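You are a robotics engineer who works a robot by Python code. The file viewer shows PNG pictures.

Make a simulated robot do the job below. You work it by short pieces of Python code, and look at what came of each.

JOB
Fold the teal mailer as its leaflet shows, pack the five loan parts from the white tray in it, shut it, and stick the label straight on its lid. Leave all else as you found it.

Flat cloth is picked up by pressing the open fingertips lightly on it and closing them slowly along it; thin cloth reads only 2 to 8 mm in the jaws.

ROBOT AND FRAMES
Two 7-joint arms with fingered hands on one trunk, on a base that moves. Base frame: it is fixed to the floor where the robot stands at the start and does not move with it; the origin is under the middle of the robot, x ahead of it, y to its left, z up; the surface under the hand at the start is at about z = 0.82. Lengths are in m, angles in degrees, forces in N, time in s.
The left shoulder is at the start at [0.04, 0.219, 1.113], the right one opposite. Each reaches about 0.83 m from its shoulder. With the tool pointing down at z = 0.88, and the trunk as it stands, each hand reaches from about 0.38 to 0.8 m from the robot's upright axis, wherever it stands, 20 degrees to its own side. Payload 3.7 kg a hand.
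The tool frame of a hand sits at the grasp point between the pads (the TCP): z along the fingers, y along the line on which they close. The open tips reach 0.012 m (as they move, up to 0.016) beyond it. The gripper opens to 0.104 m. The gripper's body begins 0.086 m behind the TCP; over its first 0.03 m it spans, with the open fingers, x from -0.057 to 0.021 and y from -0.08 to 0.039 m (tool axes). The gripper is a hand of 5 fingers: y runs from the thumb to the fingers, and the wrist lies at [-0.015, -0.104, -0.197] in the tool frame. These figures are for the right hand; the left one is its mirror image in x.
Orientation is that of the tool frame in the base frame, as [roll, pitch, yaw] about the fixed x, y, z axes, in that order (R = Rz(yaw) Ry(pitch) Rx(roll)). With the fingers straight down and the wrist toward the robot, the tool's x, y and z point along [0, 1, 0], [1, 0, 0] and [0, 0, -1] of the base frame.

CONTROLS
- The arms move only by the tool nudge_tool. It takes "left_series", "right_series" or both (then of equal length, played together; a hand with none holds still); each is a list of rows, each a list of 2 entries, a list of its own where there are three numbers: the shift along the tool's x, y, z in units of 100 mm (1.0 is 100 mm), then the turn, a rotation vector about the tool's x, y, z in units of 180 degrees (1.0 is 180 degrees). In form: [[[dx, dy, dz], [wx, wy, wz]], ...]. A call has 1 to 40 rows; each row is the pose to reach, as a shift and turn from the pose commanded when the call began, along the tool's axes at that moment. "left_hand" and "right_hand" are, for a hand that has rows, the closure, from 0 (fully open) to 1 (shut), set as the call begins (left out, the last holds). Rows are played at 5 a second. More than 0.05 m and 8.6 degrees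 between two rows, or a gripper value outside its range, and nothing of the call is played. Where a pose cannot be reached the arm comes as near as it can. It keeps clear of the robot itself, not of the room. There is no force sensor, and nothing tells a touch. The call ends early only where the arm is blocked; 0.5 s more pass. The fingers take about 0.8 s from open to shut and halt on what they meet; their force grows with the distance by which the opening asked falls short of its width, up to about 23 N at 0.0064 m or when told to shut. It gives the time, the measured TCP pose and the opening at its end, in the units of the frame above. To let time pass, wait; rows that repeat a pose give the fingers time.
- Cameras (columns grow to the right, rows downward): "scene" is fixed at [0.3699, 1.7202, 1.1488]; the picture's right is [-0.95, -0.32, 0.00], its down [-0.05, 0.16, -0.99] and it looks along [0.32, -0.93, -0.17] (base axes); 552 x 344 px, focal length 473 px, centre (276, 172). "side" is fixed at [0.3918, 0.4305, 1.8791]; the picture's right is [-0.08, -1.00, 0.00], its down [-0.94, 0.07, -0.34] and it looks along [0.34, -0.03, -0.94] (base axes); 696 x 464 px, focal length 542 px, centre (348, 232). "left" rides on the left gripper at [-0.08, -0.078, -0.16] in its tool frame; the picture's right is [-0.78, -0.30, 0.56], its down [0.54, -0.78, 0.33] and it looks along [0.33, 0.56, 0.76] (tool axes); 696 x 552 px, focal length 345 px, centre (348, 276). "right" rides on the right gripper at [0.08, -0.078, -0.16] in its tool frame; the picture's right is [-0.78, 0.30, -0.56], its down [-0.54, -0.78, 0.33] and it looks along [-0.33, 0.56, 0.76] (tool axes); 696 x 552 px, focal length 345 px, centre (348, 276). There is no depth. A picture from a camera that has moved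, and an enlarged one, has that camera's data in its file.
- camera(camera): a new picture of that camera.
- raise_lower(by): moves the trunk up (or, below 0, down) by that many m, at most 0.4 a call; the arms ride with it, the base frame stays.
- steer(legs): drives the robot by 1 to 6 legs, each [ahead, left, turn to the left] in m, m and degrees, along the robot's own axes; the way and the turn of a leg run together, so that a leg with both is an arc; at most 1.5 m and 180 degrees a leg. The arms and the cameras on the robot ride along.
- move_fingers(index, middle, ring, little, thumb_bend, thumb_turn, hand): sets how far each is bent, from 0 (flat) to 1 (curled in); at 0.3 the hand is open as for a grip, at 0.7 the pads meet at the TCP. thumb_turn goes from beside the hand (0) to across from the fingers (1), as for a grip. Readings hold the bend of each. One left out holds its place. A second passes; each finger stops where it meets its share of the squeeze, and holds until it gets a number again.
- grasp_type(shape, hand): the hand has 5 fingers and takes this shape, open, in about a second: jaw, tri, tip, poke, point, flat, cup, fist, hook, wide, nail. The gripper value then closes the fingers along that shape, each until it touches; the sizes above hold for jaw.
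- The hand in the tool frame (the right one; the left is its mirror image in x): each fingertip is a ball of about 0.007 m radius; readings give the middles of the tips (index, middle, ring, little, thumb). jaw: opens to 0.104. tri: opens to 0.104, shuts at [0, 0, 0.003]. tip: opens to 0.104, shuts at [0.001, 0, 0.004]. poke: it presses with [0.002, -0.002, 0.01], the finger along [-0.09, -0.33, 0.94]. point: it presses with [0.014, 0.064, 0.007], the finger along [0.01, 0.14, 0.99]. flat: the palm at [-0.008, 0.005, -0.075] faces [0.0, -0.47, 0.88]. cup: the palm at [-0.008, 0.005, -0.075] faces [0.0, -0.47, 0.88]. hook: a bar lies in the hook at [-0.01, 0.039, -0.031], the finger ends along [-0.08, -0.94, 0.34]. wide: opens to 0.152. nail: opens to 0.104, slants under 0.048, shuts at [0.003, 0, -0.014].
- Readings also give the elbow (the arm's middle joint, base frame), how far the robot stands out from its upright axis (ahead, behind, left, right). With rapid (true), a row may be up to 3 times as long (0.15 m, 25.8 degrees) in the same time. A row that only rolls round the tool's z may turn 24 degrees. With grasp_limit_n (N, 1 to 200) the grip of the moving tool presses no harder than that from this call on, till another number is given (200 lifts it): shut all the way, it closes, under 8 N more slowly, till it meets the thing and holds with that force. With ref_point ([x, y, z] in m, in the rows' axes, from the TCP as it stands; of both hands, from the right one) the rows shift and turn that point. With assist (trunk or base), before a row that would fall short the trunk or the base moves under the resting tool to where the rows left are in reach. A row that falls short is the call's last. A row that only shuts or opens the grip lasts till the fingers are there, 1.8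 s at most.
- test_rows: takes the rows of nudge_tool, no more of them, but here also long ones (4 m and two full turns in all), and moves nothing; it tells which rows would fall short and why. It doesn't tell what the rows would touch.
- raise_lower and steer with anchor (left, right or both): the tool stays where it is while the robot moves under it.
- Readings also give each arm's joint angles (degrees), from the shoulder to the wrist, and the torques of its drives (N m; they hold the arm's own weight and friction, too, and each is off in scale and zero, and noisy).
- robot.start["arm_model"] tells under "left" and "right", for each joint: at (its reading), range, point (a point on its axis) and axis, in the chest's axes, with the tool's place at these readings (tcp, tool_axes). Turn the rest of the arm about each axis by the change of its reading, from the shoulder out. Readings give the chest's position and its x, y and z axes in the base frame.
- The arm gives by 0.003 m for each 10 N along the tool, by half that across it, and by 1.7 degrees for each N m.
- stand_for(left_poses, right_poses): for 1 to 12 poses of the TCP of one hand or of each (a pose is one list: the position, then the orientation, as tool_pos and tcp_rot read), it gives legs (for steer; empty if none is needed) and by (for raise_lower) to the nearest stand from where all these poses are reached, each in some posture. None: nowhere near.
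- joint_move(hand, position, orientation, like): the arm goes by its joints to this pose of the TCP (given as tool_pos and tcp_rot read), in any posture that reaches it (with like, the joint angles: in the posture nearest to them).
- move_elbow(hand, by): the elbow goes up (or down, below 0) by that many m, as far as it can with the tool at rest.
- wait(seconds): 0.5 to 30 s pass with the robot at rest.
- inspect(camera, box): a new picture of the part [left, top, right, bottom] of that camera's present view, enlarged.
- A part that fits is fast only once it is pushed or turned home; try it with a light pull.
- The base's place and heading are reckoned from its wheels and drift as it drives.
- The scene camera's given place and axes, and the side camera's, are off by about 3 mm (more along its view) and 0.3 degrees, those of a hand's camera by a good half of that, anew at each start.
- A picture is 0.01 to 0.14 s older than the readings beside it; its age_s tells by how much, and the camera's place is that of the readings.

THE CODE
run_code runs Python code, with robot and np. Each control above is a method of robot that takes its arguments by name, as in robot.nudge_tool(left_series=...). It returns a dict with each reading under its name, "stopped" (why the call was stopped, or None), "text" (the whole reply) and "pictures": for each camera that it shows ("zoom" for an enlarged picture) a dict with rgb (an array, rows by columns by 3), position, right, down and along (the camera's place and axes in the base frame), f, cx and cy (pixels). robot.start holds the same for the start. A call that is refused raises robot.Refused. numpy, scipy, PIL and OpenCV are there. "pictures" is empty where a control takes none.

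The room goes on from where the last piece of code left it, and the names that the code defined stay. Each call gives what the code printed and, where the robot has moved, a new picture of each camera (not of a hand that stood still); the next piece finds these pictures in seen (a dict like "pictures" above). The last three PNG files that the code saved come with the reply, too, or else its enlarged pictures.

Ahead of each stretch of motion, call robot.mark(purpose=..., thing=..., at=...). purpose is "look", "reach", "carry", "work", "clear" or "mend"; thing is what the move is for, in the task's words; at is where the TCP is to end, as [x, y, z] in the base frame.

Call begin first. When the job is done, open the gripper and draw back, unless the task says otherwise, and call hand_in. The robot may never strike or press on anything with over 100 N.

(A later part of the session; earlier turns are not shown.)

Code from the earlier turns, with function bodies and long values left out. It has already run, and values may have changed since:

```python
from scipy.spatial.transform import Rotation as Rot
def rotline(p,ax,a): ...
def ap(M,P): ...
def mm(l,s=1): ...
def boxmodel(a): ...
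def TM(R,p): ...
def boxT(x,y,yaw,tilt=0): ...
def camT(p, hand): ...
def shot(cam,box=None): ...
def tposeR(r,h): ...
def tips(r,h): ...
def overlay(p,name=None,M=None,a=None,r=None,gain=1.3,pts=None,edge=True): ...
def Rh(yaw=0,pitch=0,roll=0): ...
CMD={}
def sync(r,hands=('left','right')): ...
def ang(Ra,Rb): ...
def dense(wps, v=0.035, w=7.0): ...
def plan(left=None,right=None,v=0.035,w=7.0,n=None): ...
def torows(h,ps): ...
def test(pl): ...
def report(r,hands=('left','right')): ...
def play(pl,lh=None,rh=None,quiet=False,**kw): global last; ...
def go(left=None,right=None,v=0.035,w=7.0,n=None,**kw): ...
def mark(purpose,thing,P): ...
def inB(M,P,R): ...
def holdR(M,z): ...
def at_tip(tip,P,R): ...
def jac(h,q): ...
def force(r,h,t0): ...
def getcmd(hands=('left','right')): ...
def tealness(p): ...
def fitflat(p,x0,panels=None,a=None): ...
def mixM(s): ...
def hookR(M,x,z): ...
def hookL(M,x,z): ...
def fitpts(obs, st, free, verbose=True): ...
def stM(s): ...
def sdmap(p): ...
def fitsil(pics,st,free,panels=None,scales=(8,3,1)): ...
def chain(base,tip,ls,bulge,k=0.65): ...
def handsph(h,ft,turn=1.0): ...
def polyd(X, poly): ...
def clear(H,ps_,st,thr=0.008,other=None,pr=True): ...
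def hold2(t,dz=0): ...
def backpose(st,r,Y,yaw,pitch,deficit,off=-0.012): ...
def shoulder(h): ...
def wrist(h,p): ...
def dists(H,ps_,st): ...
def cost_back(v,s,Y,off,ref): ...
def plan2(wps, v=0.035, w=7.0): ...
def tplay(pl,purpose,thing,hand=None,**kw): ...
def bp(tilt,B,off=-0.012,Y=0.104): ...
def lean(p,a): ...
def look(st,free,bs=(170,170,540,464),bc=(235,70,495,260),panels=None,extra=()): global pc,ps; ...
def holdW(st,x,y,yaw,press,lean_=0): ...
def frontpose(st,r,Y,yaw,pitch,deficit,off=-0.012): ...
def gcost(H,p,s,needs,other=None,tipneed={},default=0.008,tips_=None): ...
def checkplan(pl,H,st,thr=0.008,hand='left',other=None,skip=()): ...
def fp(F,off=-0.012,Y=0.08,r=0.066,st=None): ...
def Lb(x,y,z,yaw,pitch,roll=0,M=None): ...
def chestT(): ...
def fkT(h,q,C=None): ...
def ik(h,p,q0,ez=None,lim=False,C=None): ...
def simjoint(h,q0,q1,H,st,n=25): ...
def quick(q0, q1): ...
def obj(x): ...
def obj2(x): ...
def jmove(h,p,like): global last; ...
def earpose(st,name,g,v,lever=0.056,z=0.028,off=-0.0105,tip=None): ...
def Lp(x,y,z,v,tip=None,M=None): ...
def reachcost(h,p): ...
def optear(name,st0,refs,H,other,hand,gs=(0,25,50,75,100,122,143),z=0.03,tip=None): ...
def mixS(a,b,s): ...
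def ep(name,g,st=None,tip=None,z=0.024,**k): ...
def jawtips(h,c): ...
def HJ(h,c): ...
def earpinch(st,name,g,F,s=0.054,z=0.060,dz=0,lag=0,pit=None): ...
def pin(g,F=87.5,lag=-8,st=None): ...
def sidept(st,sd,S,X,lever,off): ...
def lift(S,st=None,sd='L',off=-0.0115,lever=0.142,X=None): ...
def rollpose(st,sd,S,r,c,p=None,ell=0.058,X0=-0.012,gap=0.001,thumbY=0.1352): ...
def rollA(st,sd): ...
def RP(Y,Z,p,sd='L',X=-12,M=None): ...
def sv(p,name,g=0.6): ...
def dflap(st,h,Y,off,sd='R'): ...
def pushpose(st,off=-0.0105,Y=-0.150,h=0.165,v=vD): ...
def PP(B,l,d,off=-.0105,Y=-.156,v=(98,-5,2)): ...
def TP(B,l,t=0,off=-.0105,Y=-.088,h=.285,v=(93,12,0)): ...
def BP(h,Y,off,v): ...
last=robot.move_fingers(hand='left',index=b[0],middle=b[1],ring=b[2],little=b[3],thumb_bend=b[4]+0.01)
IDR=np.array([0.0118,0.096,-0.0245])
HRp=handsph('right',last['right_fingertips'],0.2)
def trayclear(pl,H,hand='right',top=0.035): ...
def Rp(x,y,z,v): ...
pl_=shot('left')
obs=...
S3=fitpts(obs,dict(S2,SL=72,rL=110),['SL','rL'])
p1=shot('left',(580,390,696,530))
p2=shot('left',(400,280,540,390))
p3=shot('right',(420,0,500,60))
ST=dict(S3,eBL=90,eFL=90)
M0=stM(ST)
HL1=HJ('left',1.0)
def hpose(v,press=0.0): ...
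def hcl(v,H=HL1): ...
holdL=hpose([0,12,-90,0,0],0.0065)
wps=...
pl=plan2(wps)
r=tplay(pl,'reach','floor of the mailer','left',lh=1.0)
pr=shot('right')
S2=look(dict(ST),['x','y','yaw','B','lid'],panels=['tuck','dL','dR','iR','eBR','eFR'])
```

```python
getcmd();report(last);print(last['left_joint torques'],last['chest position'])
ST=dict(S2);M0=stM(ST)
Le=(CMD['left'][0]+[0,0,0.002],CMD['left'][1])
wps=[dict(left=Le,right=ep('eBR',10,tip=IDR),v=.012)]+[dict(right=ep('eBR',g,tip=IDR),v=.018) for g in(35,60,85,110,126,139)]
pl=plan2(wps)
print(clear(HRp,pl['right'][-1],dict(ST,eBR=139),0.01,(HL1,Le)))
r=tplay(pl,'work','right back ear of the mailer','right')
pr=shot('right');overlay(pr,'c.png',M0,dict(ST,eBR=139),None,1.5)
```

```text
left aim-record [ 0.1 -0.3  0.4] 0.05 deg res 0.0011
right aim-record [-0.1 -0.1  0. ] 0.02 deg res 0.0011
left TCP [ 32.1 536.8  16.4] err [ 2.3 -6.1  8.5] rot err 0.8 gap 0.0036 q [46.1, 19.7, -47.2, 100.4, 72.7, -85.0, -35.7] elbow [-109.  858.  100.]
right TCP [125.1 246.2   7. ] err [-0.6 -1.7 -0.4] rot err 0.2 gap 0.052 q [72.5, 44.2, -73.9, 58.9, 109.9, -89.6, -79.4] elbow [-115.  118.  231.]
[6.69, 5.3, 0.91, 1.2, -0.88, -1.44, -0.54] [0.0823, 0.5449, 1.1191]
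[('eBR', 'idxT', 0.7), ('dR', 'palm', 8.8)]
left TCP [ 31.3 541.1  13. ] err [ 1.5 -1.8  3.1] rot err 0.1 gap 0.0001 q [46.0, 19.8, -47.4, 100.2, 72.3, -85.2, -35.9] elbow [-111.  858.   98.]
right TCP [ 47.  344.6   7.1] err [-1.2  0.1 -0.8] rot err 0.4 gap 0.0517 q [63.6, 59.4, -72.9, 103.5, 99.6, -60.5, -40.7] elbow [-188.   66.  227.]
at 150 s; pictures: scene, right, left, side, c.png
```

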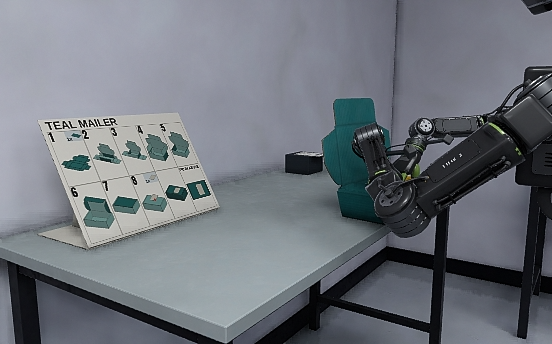

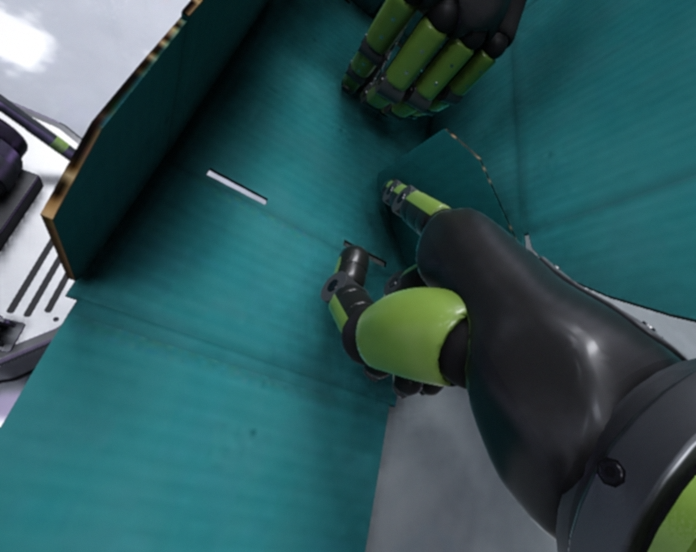

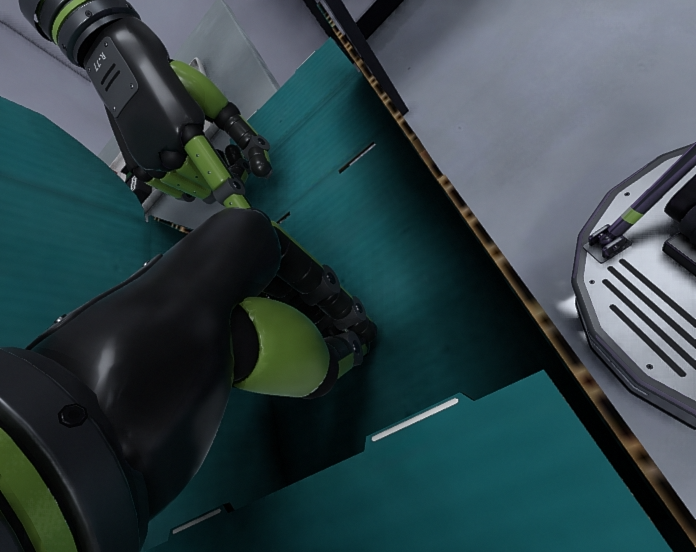

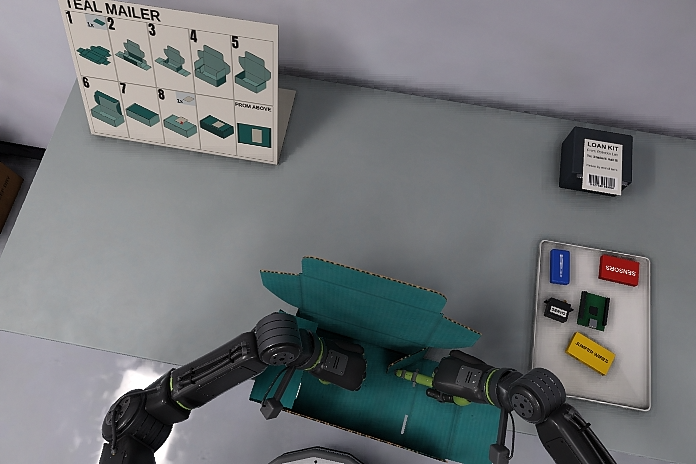

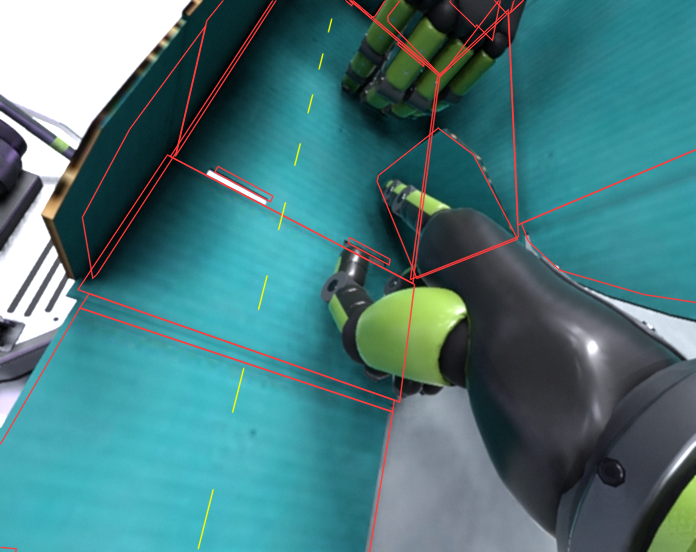

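```python
S2=look(dict(ST,B=81,F=86,eBR=139),['x','y','yaw','B','lid','F'],panels=['tuck','dL','dR','iR','eFR','front'])
report(last)
```

```text
{'x': 0.0287, 'y': 0.5318, 'yaw': -5.8, 'B': 82.3, 'lid': -2.0, 'F': 92.2} inliers 155
left TCP [ 31.3 541.1  13. ] err [ 1.5 -1.8  3.1] rot err 0.1 gap 0.0001 q [46.0, 19.8, -47.4, 100.2, 72.3, -85.2, -35.9] elbow [-111.  858.   98.]
right TCP [ 47.  344.6   7.1] err [-1.2  0.1 -0.8] rot err 0.4 gap 0.0517 q [63.6, 59.4, -72.9, 103.5, 99.6, -60.5, -40.7] elbow [-188.   66.  227.]
at 150 s; pictures: a.png, b.png
```

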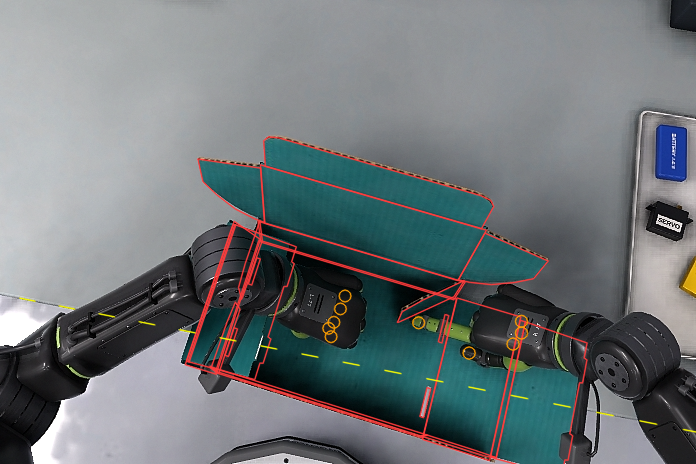

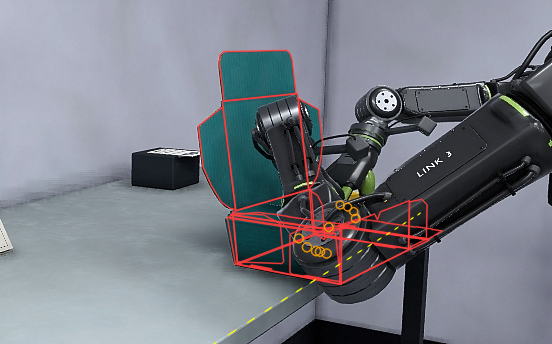

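```python
ST=dict(S2,F=90.5,lid=0,B=83,eBR=90);M0=stM(ST)
wps=[dict(right=ep('eBR',112,tip=IDR),v=.025),dict(right=ep('eBR',84,tip=IDR),v=.025),dict(right=Rp(-10,-180,28,(82,-4,0)),v=.035),dict(right=Rp(-60,-217,28,(74,-4,0)),v=.035),dict(right=Rp(-96,-214,26,(70,-4,0)),v=.03),dict(right=ep('eFR',-10,tip=IDR),v=.025)]
pl=plan2(wps);checkplan({'right':pl['right'][3:]},HRp,ST,0.006,'right');print(trayclear(pl,HRp))
r=tplay(pl,'reach','right front ear of the mailer','right')
pr=shot('right');overlay(pr,'c.png',M0,ST,None,1.5)
S2=look(dict(ST),['x','y','yaw','B','lid','F'],panels=['tuck','dL','dR','iR','eFR','front'])
```

```text
right rows 8
56.8
right TCP [-120.1  273.5    8.1] err [0.2 0.2 0.2] rot err 0.4 gap 0.0541 q [51.9, 97.4, -75.9, 137.9, 92.4, -40.7, -31.4] elbow [-362.   14.  314.]
{'x': 0.0299, 'y': 0.5314, 'yaw': -5.7, 'B': 82.7, 'lid': -2.9, 'F': 91.2} inliers 164
at 153 s; pictures: scene, right, side, c.png, a.png, b.png
```

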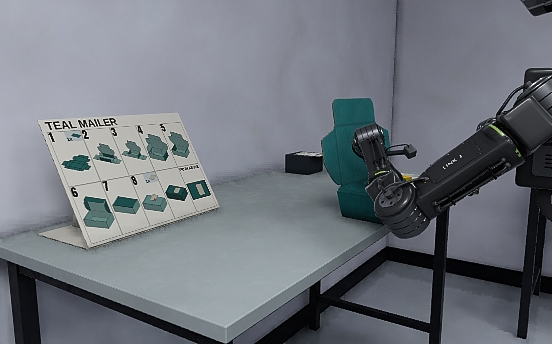

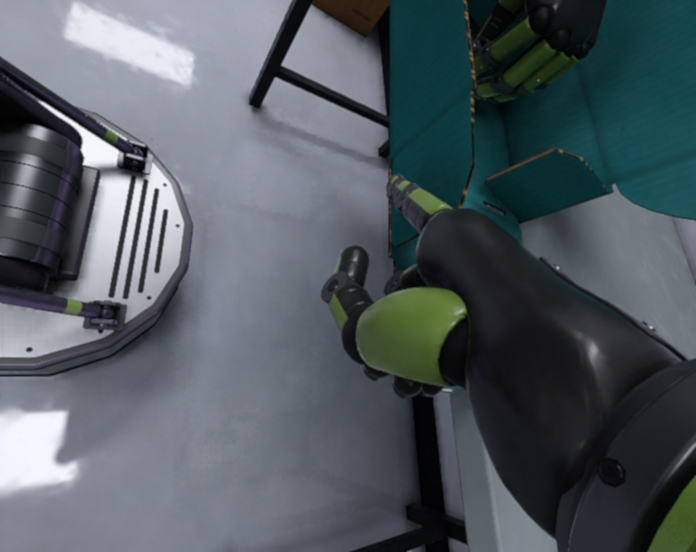

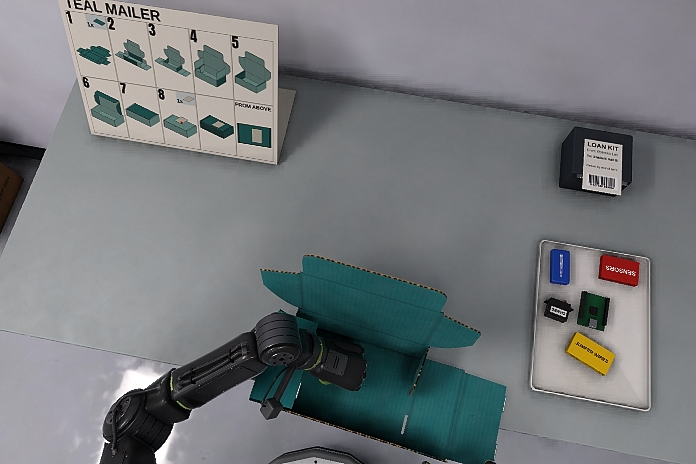

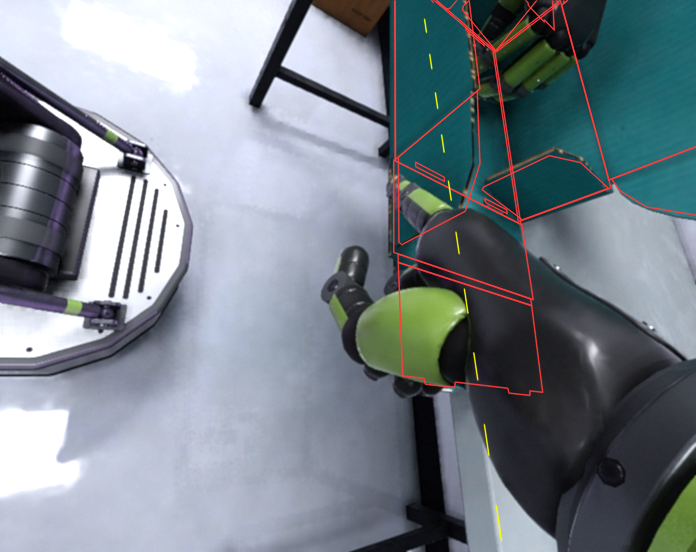

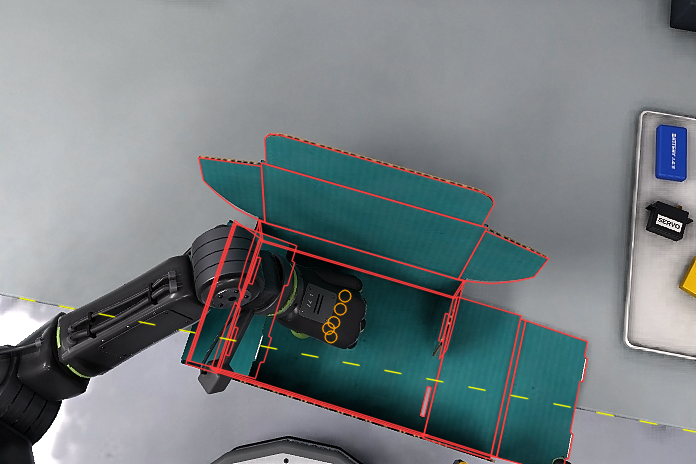

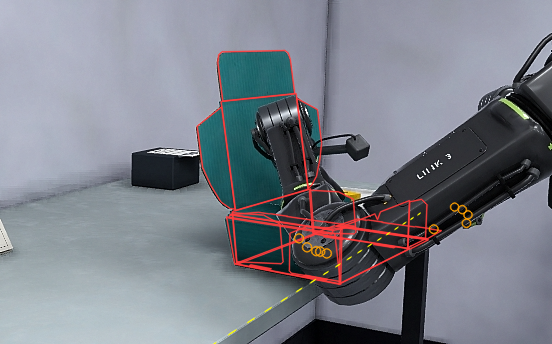

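```python
ST=dict(S2,eBR=89);M0=stM(ST)
pl=plan2([dict(right=ep('eFR',g,tip=IDR),v=.015) for g in(10,35,55)])
r=tplay(pl,'work','right front ear of the mailer','right')
pr=shot('right');overlay(pr,'c.png',M0,dict(ST,eFR=55),None,1.5)
S2=look(dict(ST,eFR=55),['x','y','yaw','B','lid','F'],panels=['tuck','dL','dR','iR','front'])
```

```text
right TCP [-53.1 279.    6.2] err [-0.8  0.  -0.7] rot err 0.1 gap 0.0523 q [54.8, 83.9, -71.0, 125.3, 96.0, -50.5, -34.6] elbow [-297.   20.  273.]
{'x': 0.0298, 'y': 0.5314, 'yaw': -5.7, 'B': 82.6, 'lid': -2.8, 'F': 93.5} inliers 144
at 155 s; pictures: scene, right, side, c.png, a.png, b.png
```

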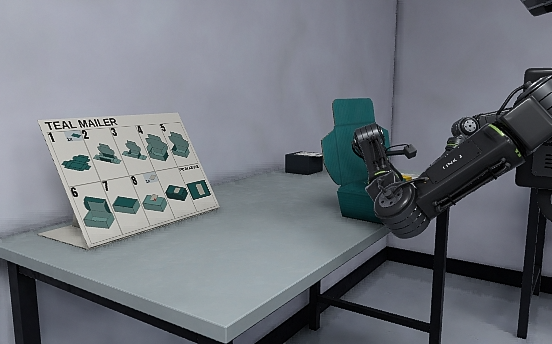

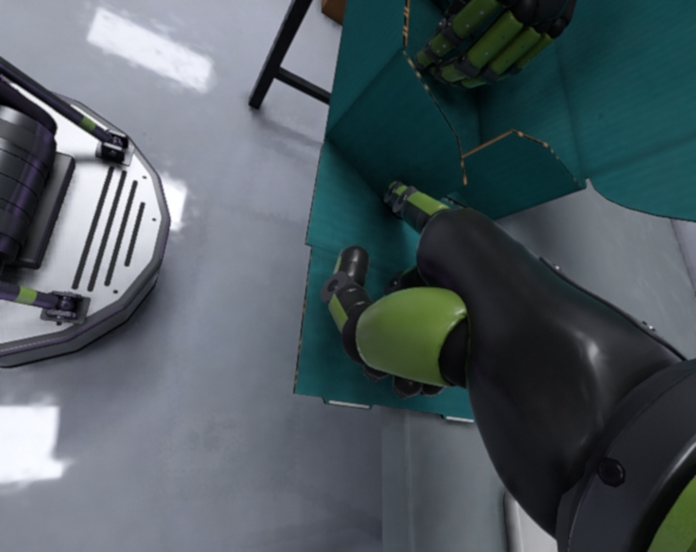

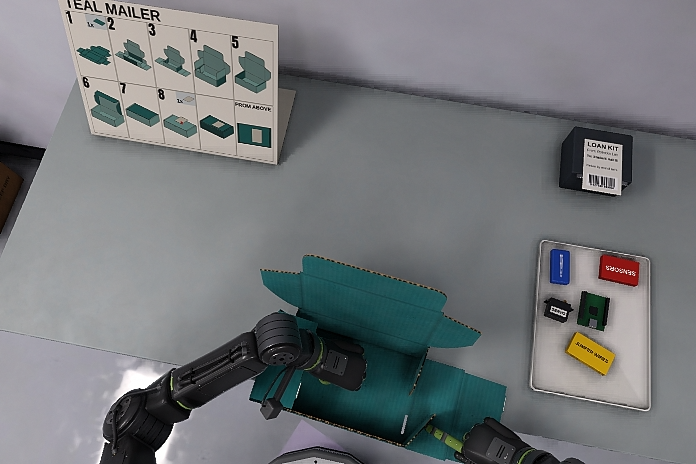

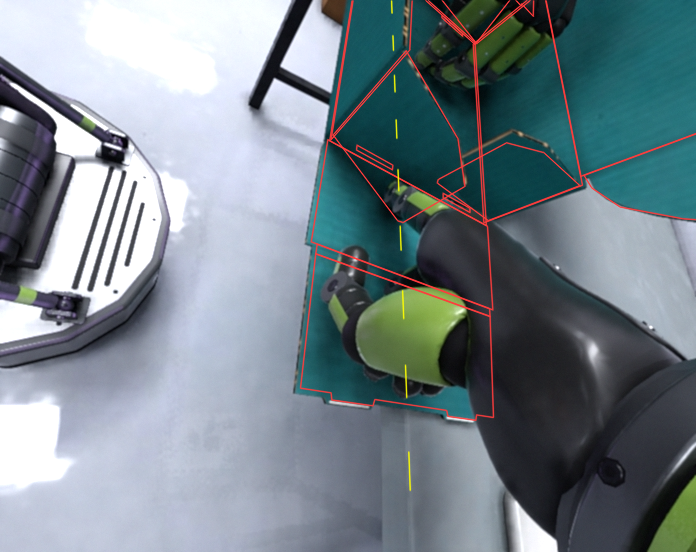

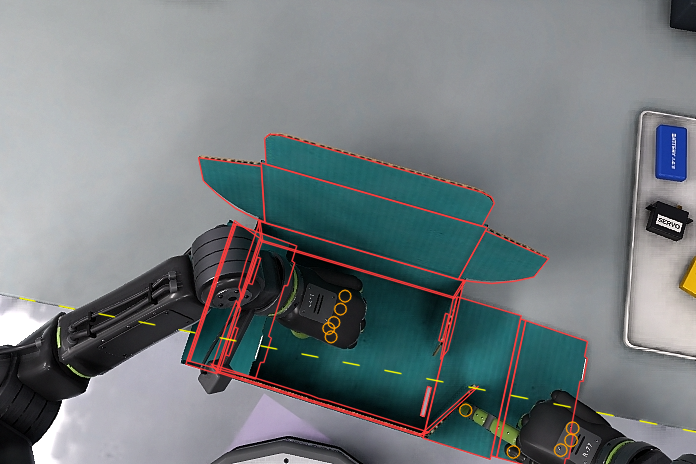

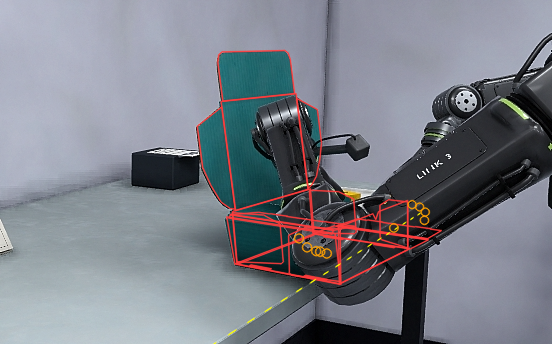

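```python
ST=dict(ST,F=91.5)
pl=plan2([dict(right=ep('eFR',g,tip=IDR),v=.018) for g in(80,105,124,139)])
r=tplay(pl,'work','right front ear of the mailer','right')
wps=[dict(right=ep('eFR',112,tip=IDR),v=.025),dict(right=ep('eFR',84,tip=IDR),v=.025),dict(right=Rp(-28,-158,62,(80,-3,0)),v=.03),dict(right=Rp(-15,-125,135,(88,0,0)),v=.04)]
pl=plan2(wps);checkplan({'right':pl['right'][3:]},HRp,dict(ST,eFR=90),0.006,'right')
r=tplay(pl,'clear','right front ear of the mailer','right')
last=robot.grasp_type(shape='jaw',hand='right');print(last['right_fingertips'],last['right_bend'])
pr=shot('right');overlay(pr,'c.png',M0,dict(ST,eFR=90),None,1.5)
S2=look(dict(ST,eFR=90),['x','y','yaw','B','lid','F'],panels=['tuck','dL','dR','iR','front'])
```

```text
right TCP [-27.1 350.4   5.5] err [ 1.4 -1.1 -1.1] rot err 0.2 gap 0.0516 q [61.1, 68.7, -74.5, 122.9, 89.9, -56.0, -27.9] elbow [-226.   40.  238.]
right rows 4
right TCP [  2.  310.3 113.1] err [ 0.6 -1.5 -0.4] rot err 0.3 gap 0.0519 q [69.4, 71.2, -63.8, 113.8, 111.8, -71.3, -44.2] elbow [-232.   35.  271.]
[[0.0066, 0.0617, 0.001], [-0.0122, 0.0539, 0.0046], [-0.0278, 0.056, 0.0022], [-0.0456, 0.0487, -0.0153], [0.0015, -0.0568, 0.0034]] [0.29, 0.34, 0.33, 0.4, 0.32, 0.97]
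{'x': 0.0293, 'y': 0.5315, 'yaw': -5.7, 'B': 82.4, 'lid': -2.7, 'F': 94.1} inliers 128
at 159 s; pictures: scene, right, side, c.png, a.png, b.png
```

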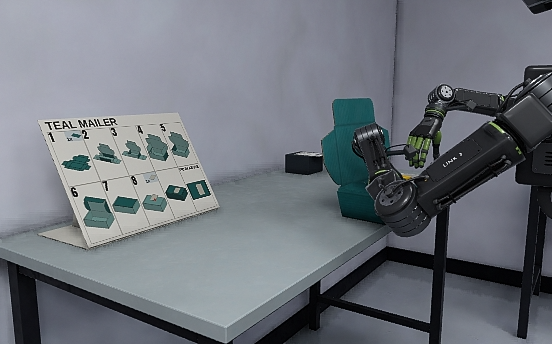

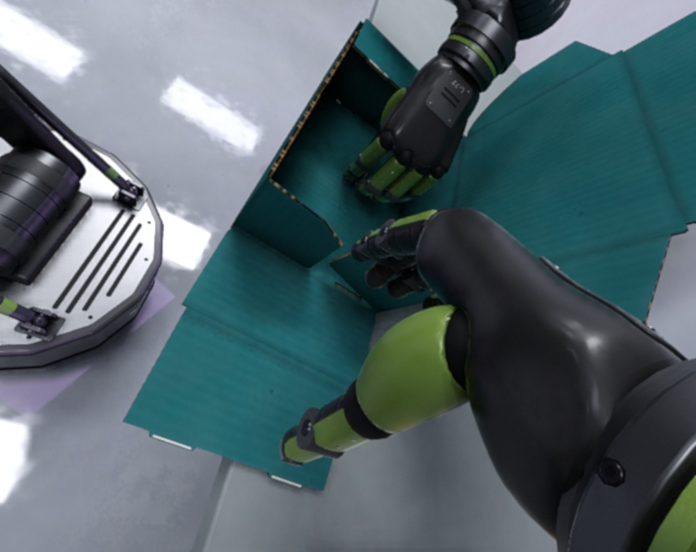

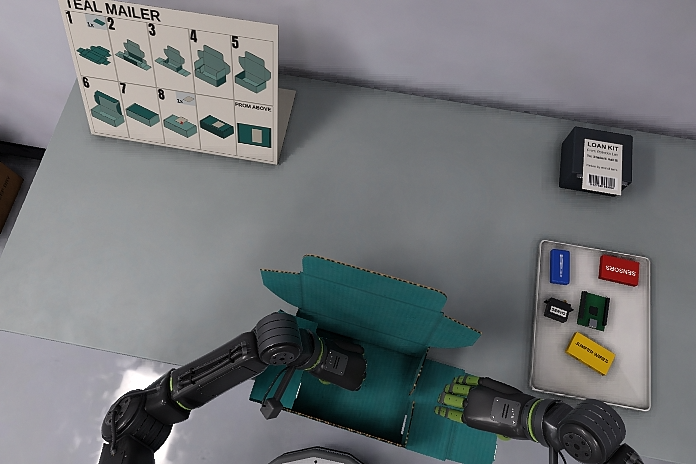

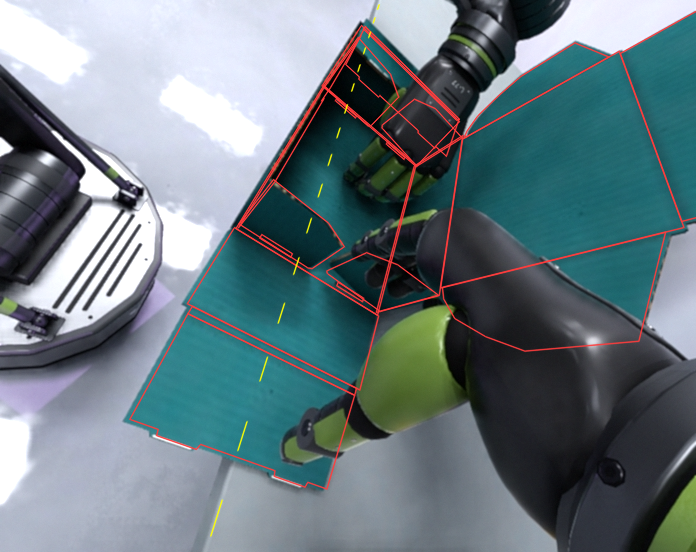

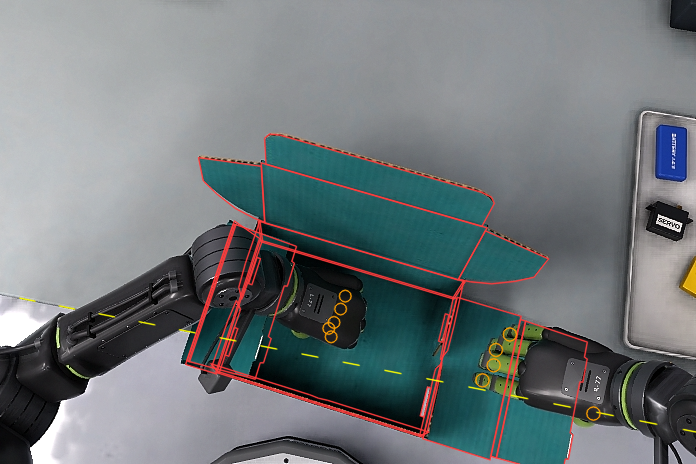

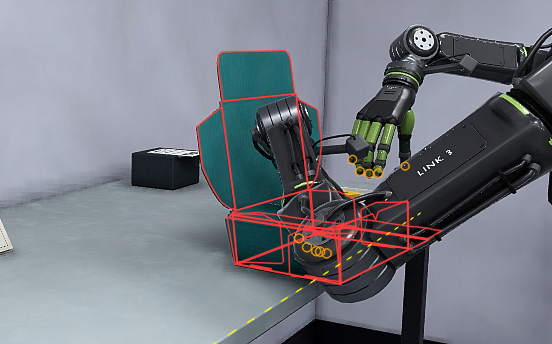

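```python
ST=dict(S2,B=80.8,lid=-0.3,F=92,eFR=90,eBR=90);M0=stM(ST)
HR5=HJ('right',.55);HR1=HJ('right',.97)
pE=inB(M0,np.array([.028,-.122,.052]),Rh(90,0,-10))
def about(p,pt,ax,deg,M=None):
    M=M0 if M is None else M;R=Rot.from_rotvec(np.radians(deg)*(M[:3,:3]@np.array(ax,float))).as_matrix();c=ap(M,np.array(pt,float))
    return (c+R@(p[0]-c),R@p[1])
pE2=about(pE,[.0815,0,-.0015],[0,1,0],-10.5)
print(clear(HR5,pE,ST,.015,(HL1,CMD['left'])),clear(HR1,pE2,dict(ST,B=91),.015,(HL1,CMD['left'])))
pl=plan2([dict(right=inB(M0,np.array([.012,-.150,.108]),Rh(90,0,-7)),v=.035),dict(right=inB(M0,np.array([.022,-.124,.085]),Rh(90,0,-10)),v=.03),dict(right=pE,v=.02)])
checkplan(pl,HR5,ST,0.006,'right',HL1)
r=tplay(pl,'reach','right back ear of the mailer','right',rh=0.5)
pl=plan2([dict(right=pE,n=2)]);r=tplay(pl,'reach','right back ear of the mailer','right',rh=1.0,grasp_limit_n=200)
print(r['right_bend'],(ap(np.linalg.inv(M0),tips(r,'right'))*1e3).round(1))
pl=plan2([dict(right=pE2,v=.005,w=4)]);r=tplay(pl,'work','back wall of the mailer','right')
print(r['right_bend'],(ap(np.linalg.inv(M0),tips(r,'right'))*1e3).round(1))
S2=look(dict(ST,B=90),['x','y','yaw','B','lid','F'],panels=['tuck','dL','dR','iR','front'])
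```

```text
[] [('eBR', 'thT', -0.9), ('eFR', 'idxT', 12.8)]
right rows 6
right TCP [ 47.3 407.9  55. ] err [2.3 0.5 0. ] rot err 0.3 gap 0.0524 q [66.7, 55.6, -70.5, 114.5, 89.7, -58.7, -35.1] elbow [-164.   77.  234.]
right TCP [ 47.1 408.4  54.8] err [ 2.1  1.  -0.2] rot err 0.3 gap 0.0001 q [66.6, 55.6, -70.5, 114.5, 89.7, -58.7, -35.1] elbow [-168.   78.  231.]
[0.7, 0.71, 0.71, 0.72, 0.69, 1.0] [[  24.3 -116.6   46.7]
 [  41.3 -116.2   49.5]
 [  57.1 -117.8   57.1]
 [  69.6 -118.9   71.1]
 [  29.9 -128.8   50. ]]
right TCP [ 37.7 409.4  43.6] err [ 1.5  1.2 -0.8] rot err 0.2 gap 0.0001 q [62.6, 59.8, -71.7, 124.0, 74.2, -51.1, -29.8] elbow [-189.   64.  229.]
[0.7, 0.71, 0.71, 0.72, 0.69, 1.0] [[  15.9 -116.5   34.5]
 [  32.1 -116.    40.5]
 [  46.8 -117.4   50. ]
 [  55.9 -118.8   66.9]
 [  20.7 -128.7   38.9]]
{'x': 0.0293, 'y': 0.5312, 'yaw': -5.8, 'B': 92.9, 'lid': -2.6, 'F': 94.2} inliers 134
at 165 s; pictures: scene, right, side, a.png, b.png
```

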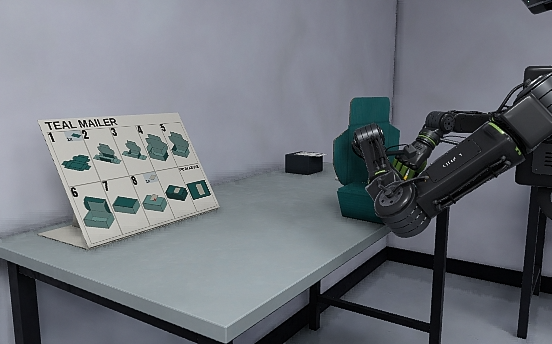

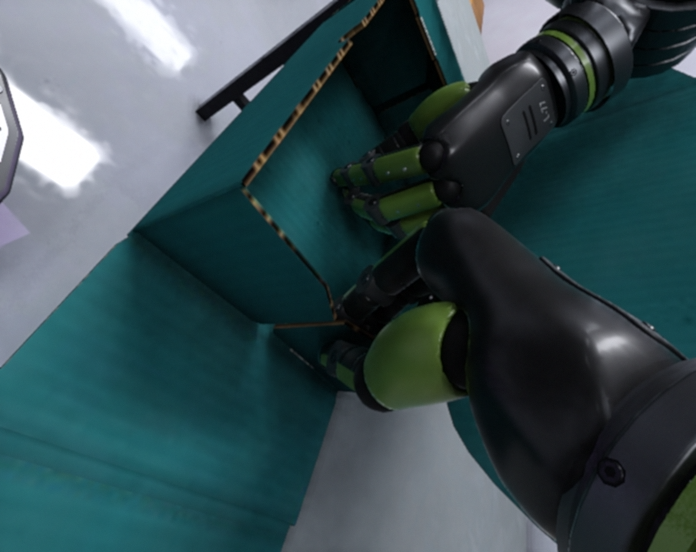

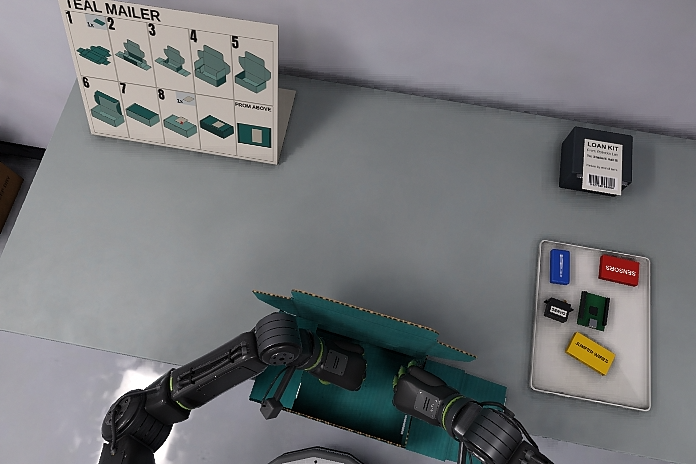

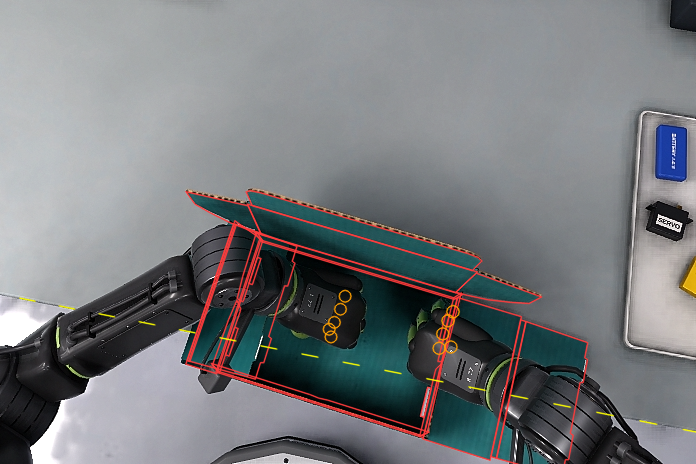

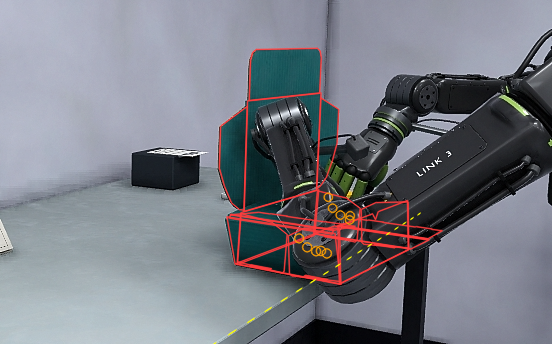

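```python
pl_=shot('left');sv(pl_,'a.png',.6)
ps=shot('side',(240,300,330,420));sv(ps,'b.png',.6)
pr=shot('right',(300,0,520,170));sv(pr,'c.png',.5)
```

```text
at 165 s; pictures: a.png, b.png, c.png
```

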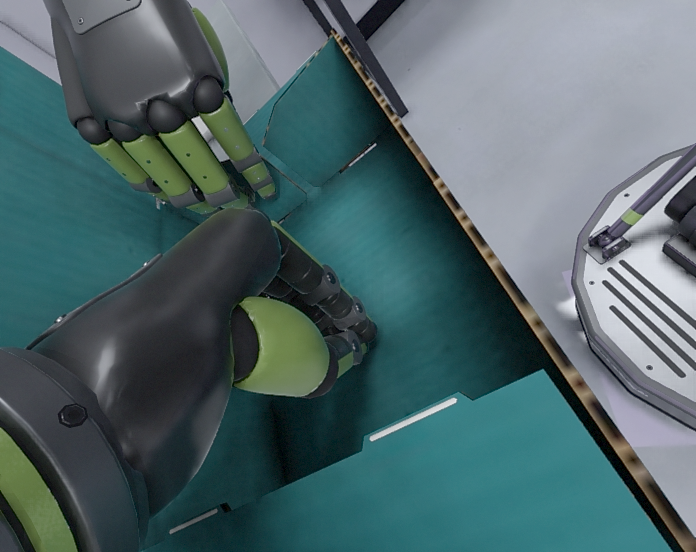

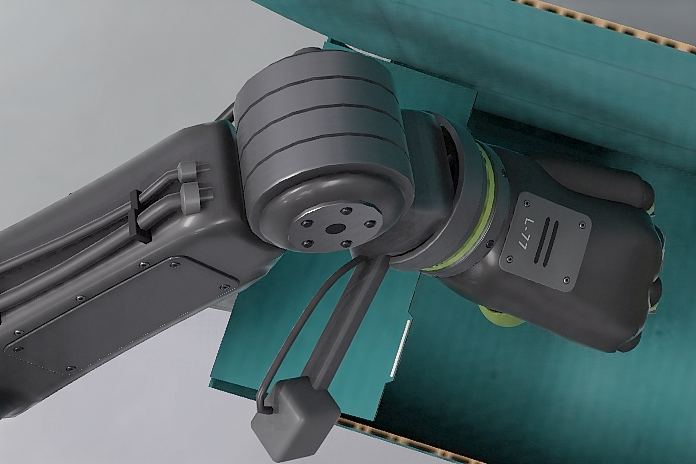

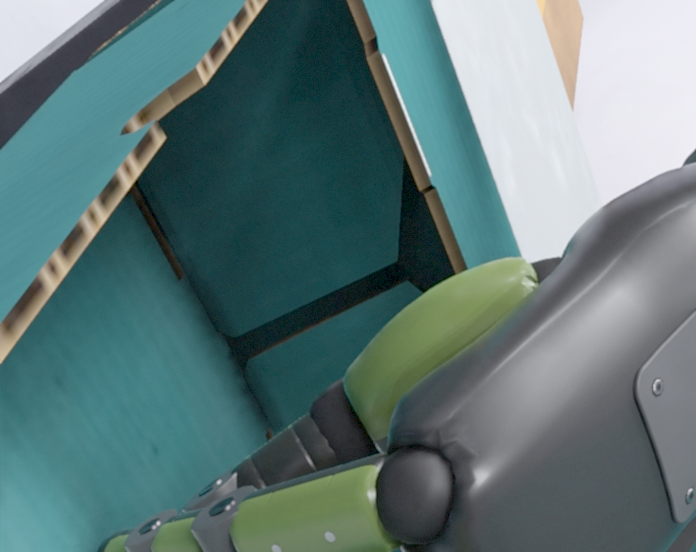

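```python
ST=dict(ST,B=91,lid=-1,F=92);M0=stM(ST)
CC=0.45;HLc=HJ('left',CC);TLc=jawtips('left',CC)
def wallpose(S,p0=19.5,sd='L',X=-9,Yt=135.5,Zt=43,c=CC):
    sy=1 if sd=='L' else -1;h='left' if sd=='L' else 'right'
    p=at_tip(jawtips(h,c)[4],ap(M0,np.array([X,sy*Yt,Zt])/1e3),M0[:3,:3]@Rh(-sy*90,p0))
    return about(p,[0,sy*.126,-.0015],[sy,0,0],S-90)
for S in(71,80,90):
    p=wallpose(S);print(S,(ap(np.linalg.inv(M0),p[0])*1e3).round(0),clear(HLc,p,dict(ST,SL=S,rL=115),.02))
p71=wallpose(69);pre=(p71[0]-p71[1][:,2]*0.04,p71[1])
pl=plan2([dict(left=RP(12,50,0,X=-2),v=.035),dict(left=RP(26,100,2,X=-5),v=.04)])
checkplan(pl,HL1,ST,0.008,'left',HR1,skip=('floor','table'))
r=tplay(pl,'reach','left side wall of the mailer','left')
pl=plan2([dict(left=RP(85,122,14,X=-8),v=.045),dict(left=RP(142,116,32,X=-9),v=.04),dict(left=pre,v=.03),dict(left=p71,v=.02)])
checkplan(pl,HLc,ST,0.006,'left',HR1)
r=tplay(pl,'reach','left side wall of the mailer','left',lh=CC)
print(r['left_bend'],(ap(np.linalg.inv(M0),tips(r,'left'))*1e3).round(1))
pl_=shot('left');overlay(pl_,'a.png',M0,ST,None,1.5)
```

```text
71 [ -9. 122.  63.] [('eFL', 'thT', 17.0), ('SL', 'thT', -0.0), ('stL', 'th1', 19.7), ('iL', 'idxT', 1.3)]
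80 [ -9. 112.  62.] [('eBL', 'thT', 14.5), ('eFL', 'thT', 10.6), ('SL', 'thT', -0.0), ('stL', 'th1', 19.7), ('iL', 'idxT', 1.3)]
90 [ -9. 101.  58.] [('eBL', 'thT', 8.8), ('eFL', 'thT', 3.0), ('SL', 'thT', 0.0), ('stL', 'th1', 19.7), ('iL', 'idxT', 1.3)]
left rows 4
left TCP [ 28.3 557.3 103.5] err [ 1.4 -0.6  0.5] rot err 0.3 gap 0.0001 q [53.7, 20.7, -41.6, 104.4, 80.7, -93.0, -28.9] elbow [-88. 868. 137.]
left (8, [('SL', 'thT', 1.7), ('iL', 'idxT', 1.9)])
left rows 9
left TCP [ 32.7 656.5  65.9] err [-0.   0.3 -0.2] rot err 0.1 gap 0.057 q [24.7, 30.0, -12.7, 94.8, 110.1, -86.2, -66.7] elbow [-205.  924.   56.]
[0.48, 0.48, 0.48, 0.48, 0.48, 1.0] [[-15.2  94.7  83.3]
 [  2.8  95.1  83.8]
 [ 17.9  97.5  86.1]
 [ 34.3 103.8  96.3]
 [ -8.3 151.2  36. ]]
at 169 s; pictures: scene, left, side, a.png
```

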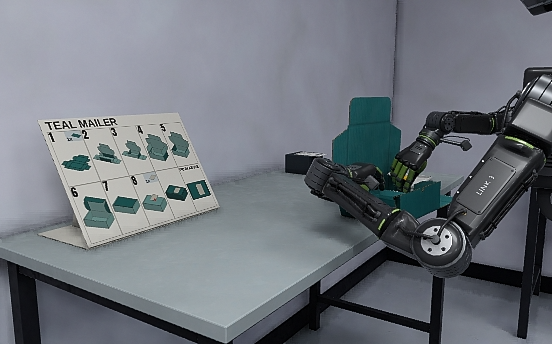

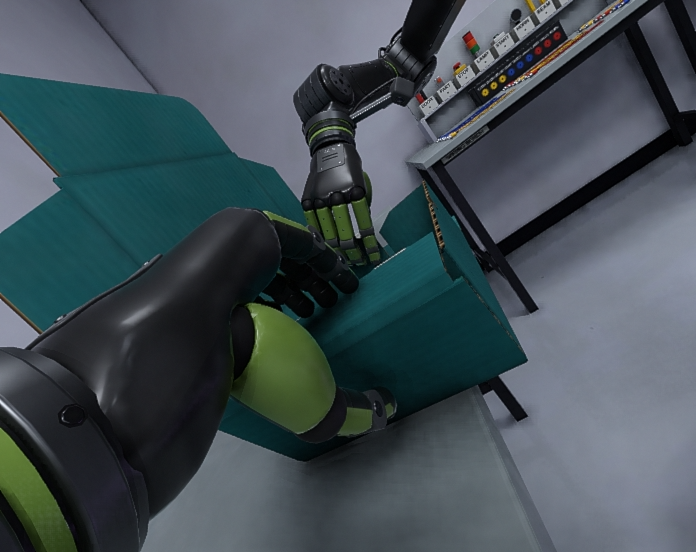

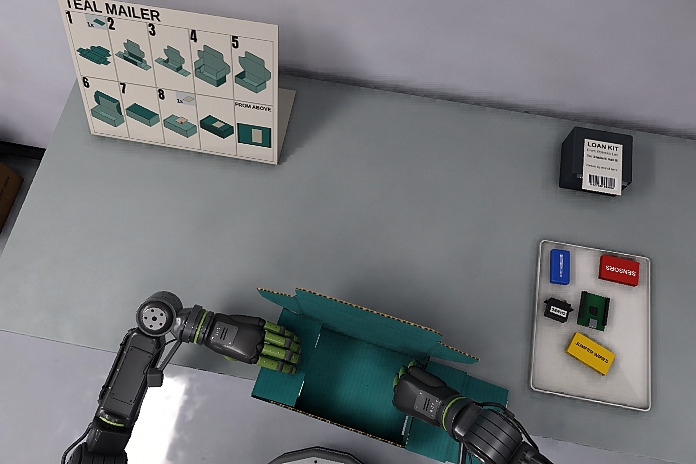

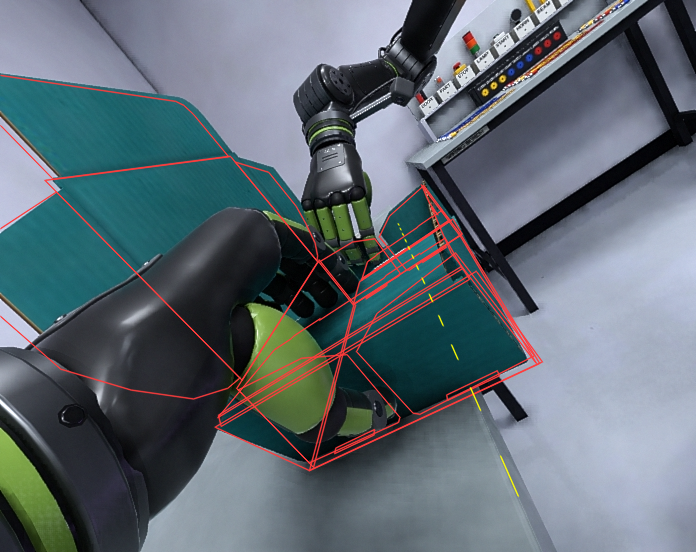

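```python
pl=plan2([dict(left=wallpose(S),v=.008,w=5) for S in(80,90.5)])
r=tplay(pl,'work','left side wall of the mailer','left')
print((ap(np.linalg.inv(M0),tips(r,'left'))*1e3).round(1))
pr=shot('right',(300,0,520,170));sv(pr,'c.png',.5)
S2=look(dict(ST,SL=90,rL=115),['x','y','yaw','B','lid','F'],panels=['tuck','dL','dR','iR','front'])
```

```text
left TCP [ 31.8 635.3  68.5] err [1.4 2.6 7.4] rot err 1.3 gap 0.0597 q [34.6, 31.5, -23.8, 103.4, 94.9, -86.6, -51.3] elbow [-167.  928.   83.]
[[-14.2  68.3  74.3]
 [  2.7  65.8  76. ]
 [ 18.8  72.9  77. ]
 [ 34.6  76.8  88.9]
 [ -8.2 138.5  49.7]]
{'x': 0.0307, 'y': 0.524, 'yaw': -7.2, 'B': 92.8, 'lid': -1.8, 'F': 93.5} inliers 141
at 171 s; pictures: scene, left, side, c.png, a.png, b.png
```

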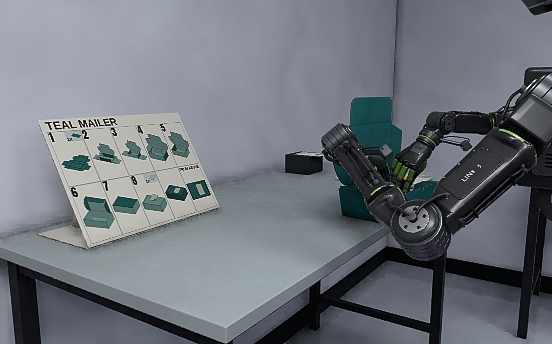

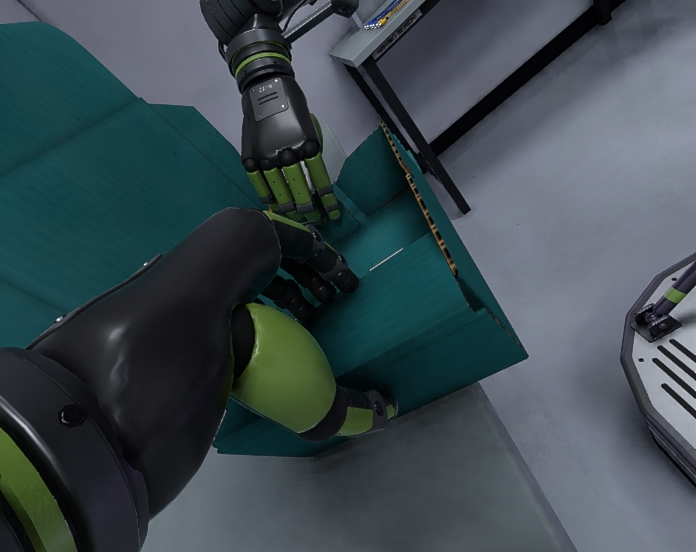

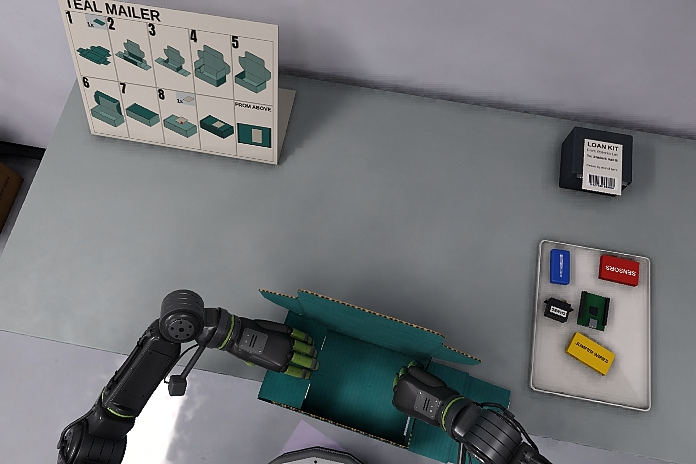

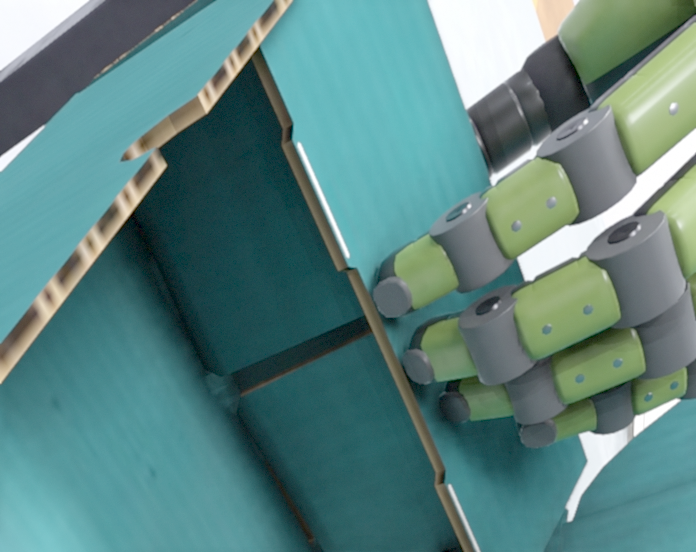

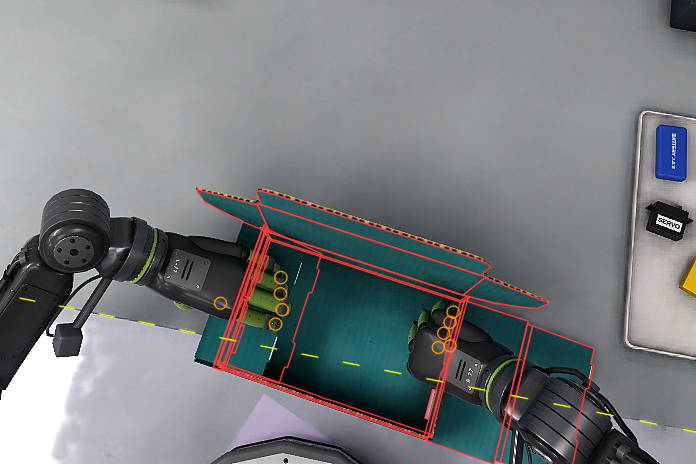

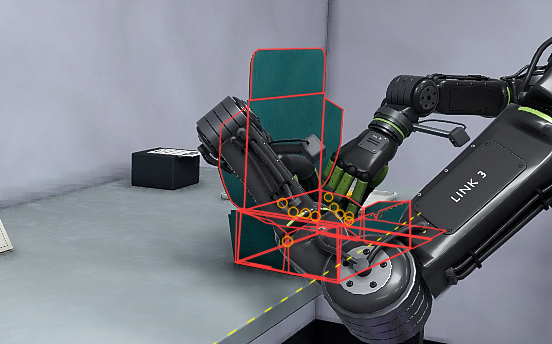

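```python
ST=dict(S2,B=90,lid=0,F=92,SL=75,rL=112);M0=stM(ST)
HR35=HJ('right',.35)
holdR=RP(113,4.5,0,'R',X=6)
print(clear(HR35,holdR,ST,.02))
def thumbpose(Y,Z,p,X=-9,sd='L',c=CC):
    sy=1 if sd=='L' else -1;h='left' if sd=='L' else 'right'
    return at_tip(jawtips(h,c)[4],ap(M0,np.array([X,sy*Y,Z])/1e3),M0[:3,:3]@Rh(-sy*90,p))
print((ap(np.linalg.inv(M0),tips(last,'left'))*1e3).round(1),(ap(np.linalg.inv(M0),CMD['right'][0])*1e3).round(1))
Lr=thumbpose(150.5,55,26);print(clear(HLc,Lr,ST,.02))
pl=plan2([dict(left=thumbpose(149,52,22),right=CMD['right'],n=2),dict(left=Lr,right=inB(M0,np.array([.008,-.115,.024]),Rh(90,0,-3)),v=.02),dict(right=holdR,v=.012)])
r=tplay(pl,'mend','floor of the mailer','right',rh=0.35)
print((ap(np.linalg.inv(M0),tips(r,'right'))*1e3).round(1))
pl_=shot('left');overlay(pl_,'c.png',M0,ST,None,1.5)
S2=look(dict(ST),['x','y','yaw','B','lid','F'],panels=['tuck','dL','dR','iR','front'])
```

```text
[('floor', 'midT', -6.8), ('back', 'lit1', 18.8), ('lid', 'lit1', 18.0), ('eBR', 'palm', 8.7), ('dR', 'wrist', 13.6), ('SR', 'thT', -6.5), ('table', 'midT', -3.8)]
[[-18.3  75.2  74.3]
 [ -1.3  73.1  76. ]
 [ 14.6  80.6  77. ]
 [ 30.3  84.9  88.9]
 [-14.1 145.5  49.7]] [  19.9 -114.2   41.4]
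[('eFL', 'thT', 18.0), ('SL', 'thT', -0.5), ('stL', 'th2', 9.2), ('iL', 'idxT', 4.9)]
left TCP [ 36.4 641.5  77. ] err [-0.1 -1.1 -0. ] rot err 0.1 gap 0.0566 q [33.9, 31.2, -20.7, 99.4, 100.4, -87.7, -56.0] elbow [-168.  925.   79.]
right TCP [ 23.6 413.   13.8] err [1.1 1.9 6.3] rot err 0.5 gap 0.0672 q [63.3, 54.4, -73.1, 111.0, 93.9, -58.3, -34.8] elbow [-169.   83.  209.]
[[   0.9  -73.     6.7]
 [  18.6  -69.9    6.9]
 [  35.5  -69.    11.7]
 [  48.9  -68.4   24.1]
 [   7.3 -154.3    7.1]]
{'x': 0.0474, 'y': 0.5145, 'yaw': -7.6, 'B': 97.4, 'lid': -12.7, 'F': 82.6} inliers 146
at 173 s; pictures: scene, right, left, side, c.png, a.png, b.png
```

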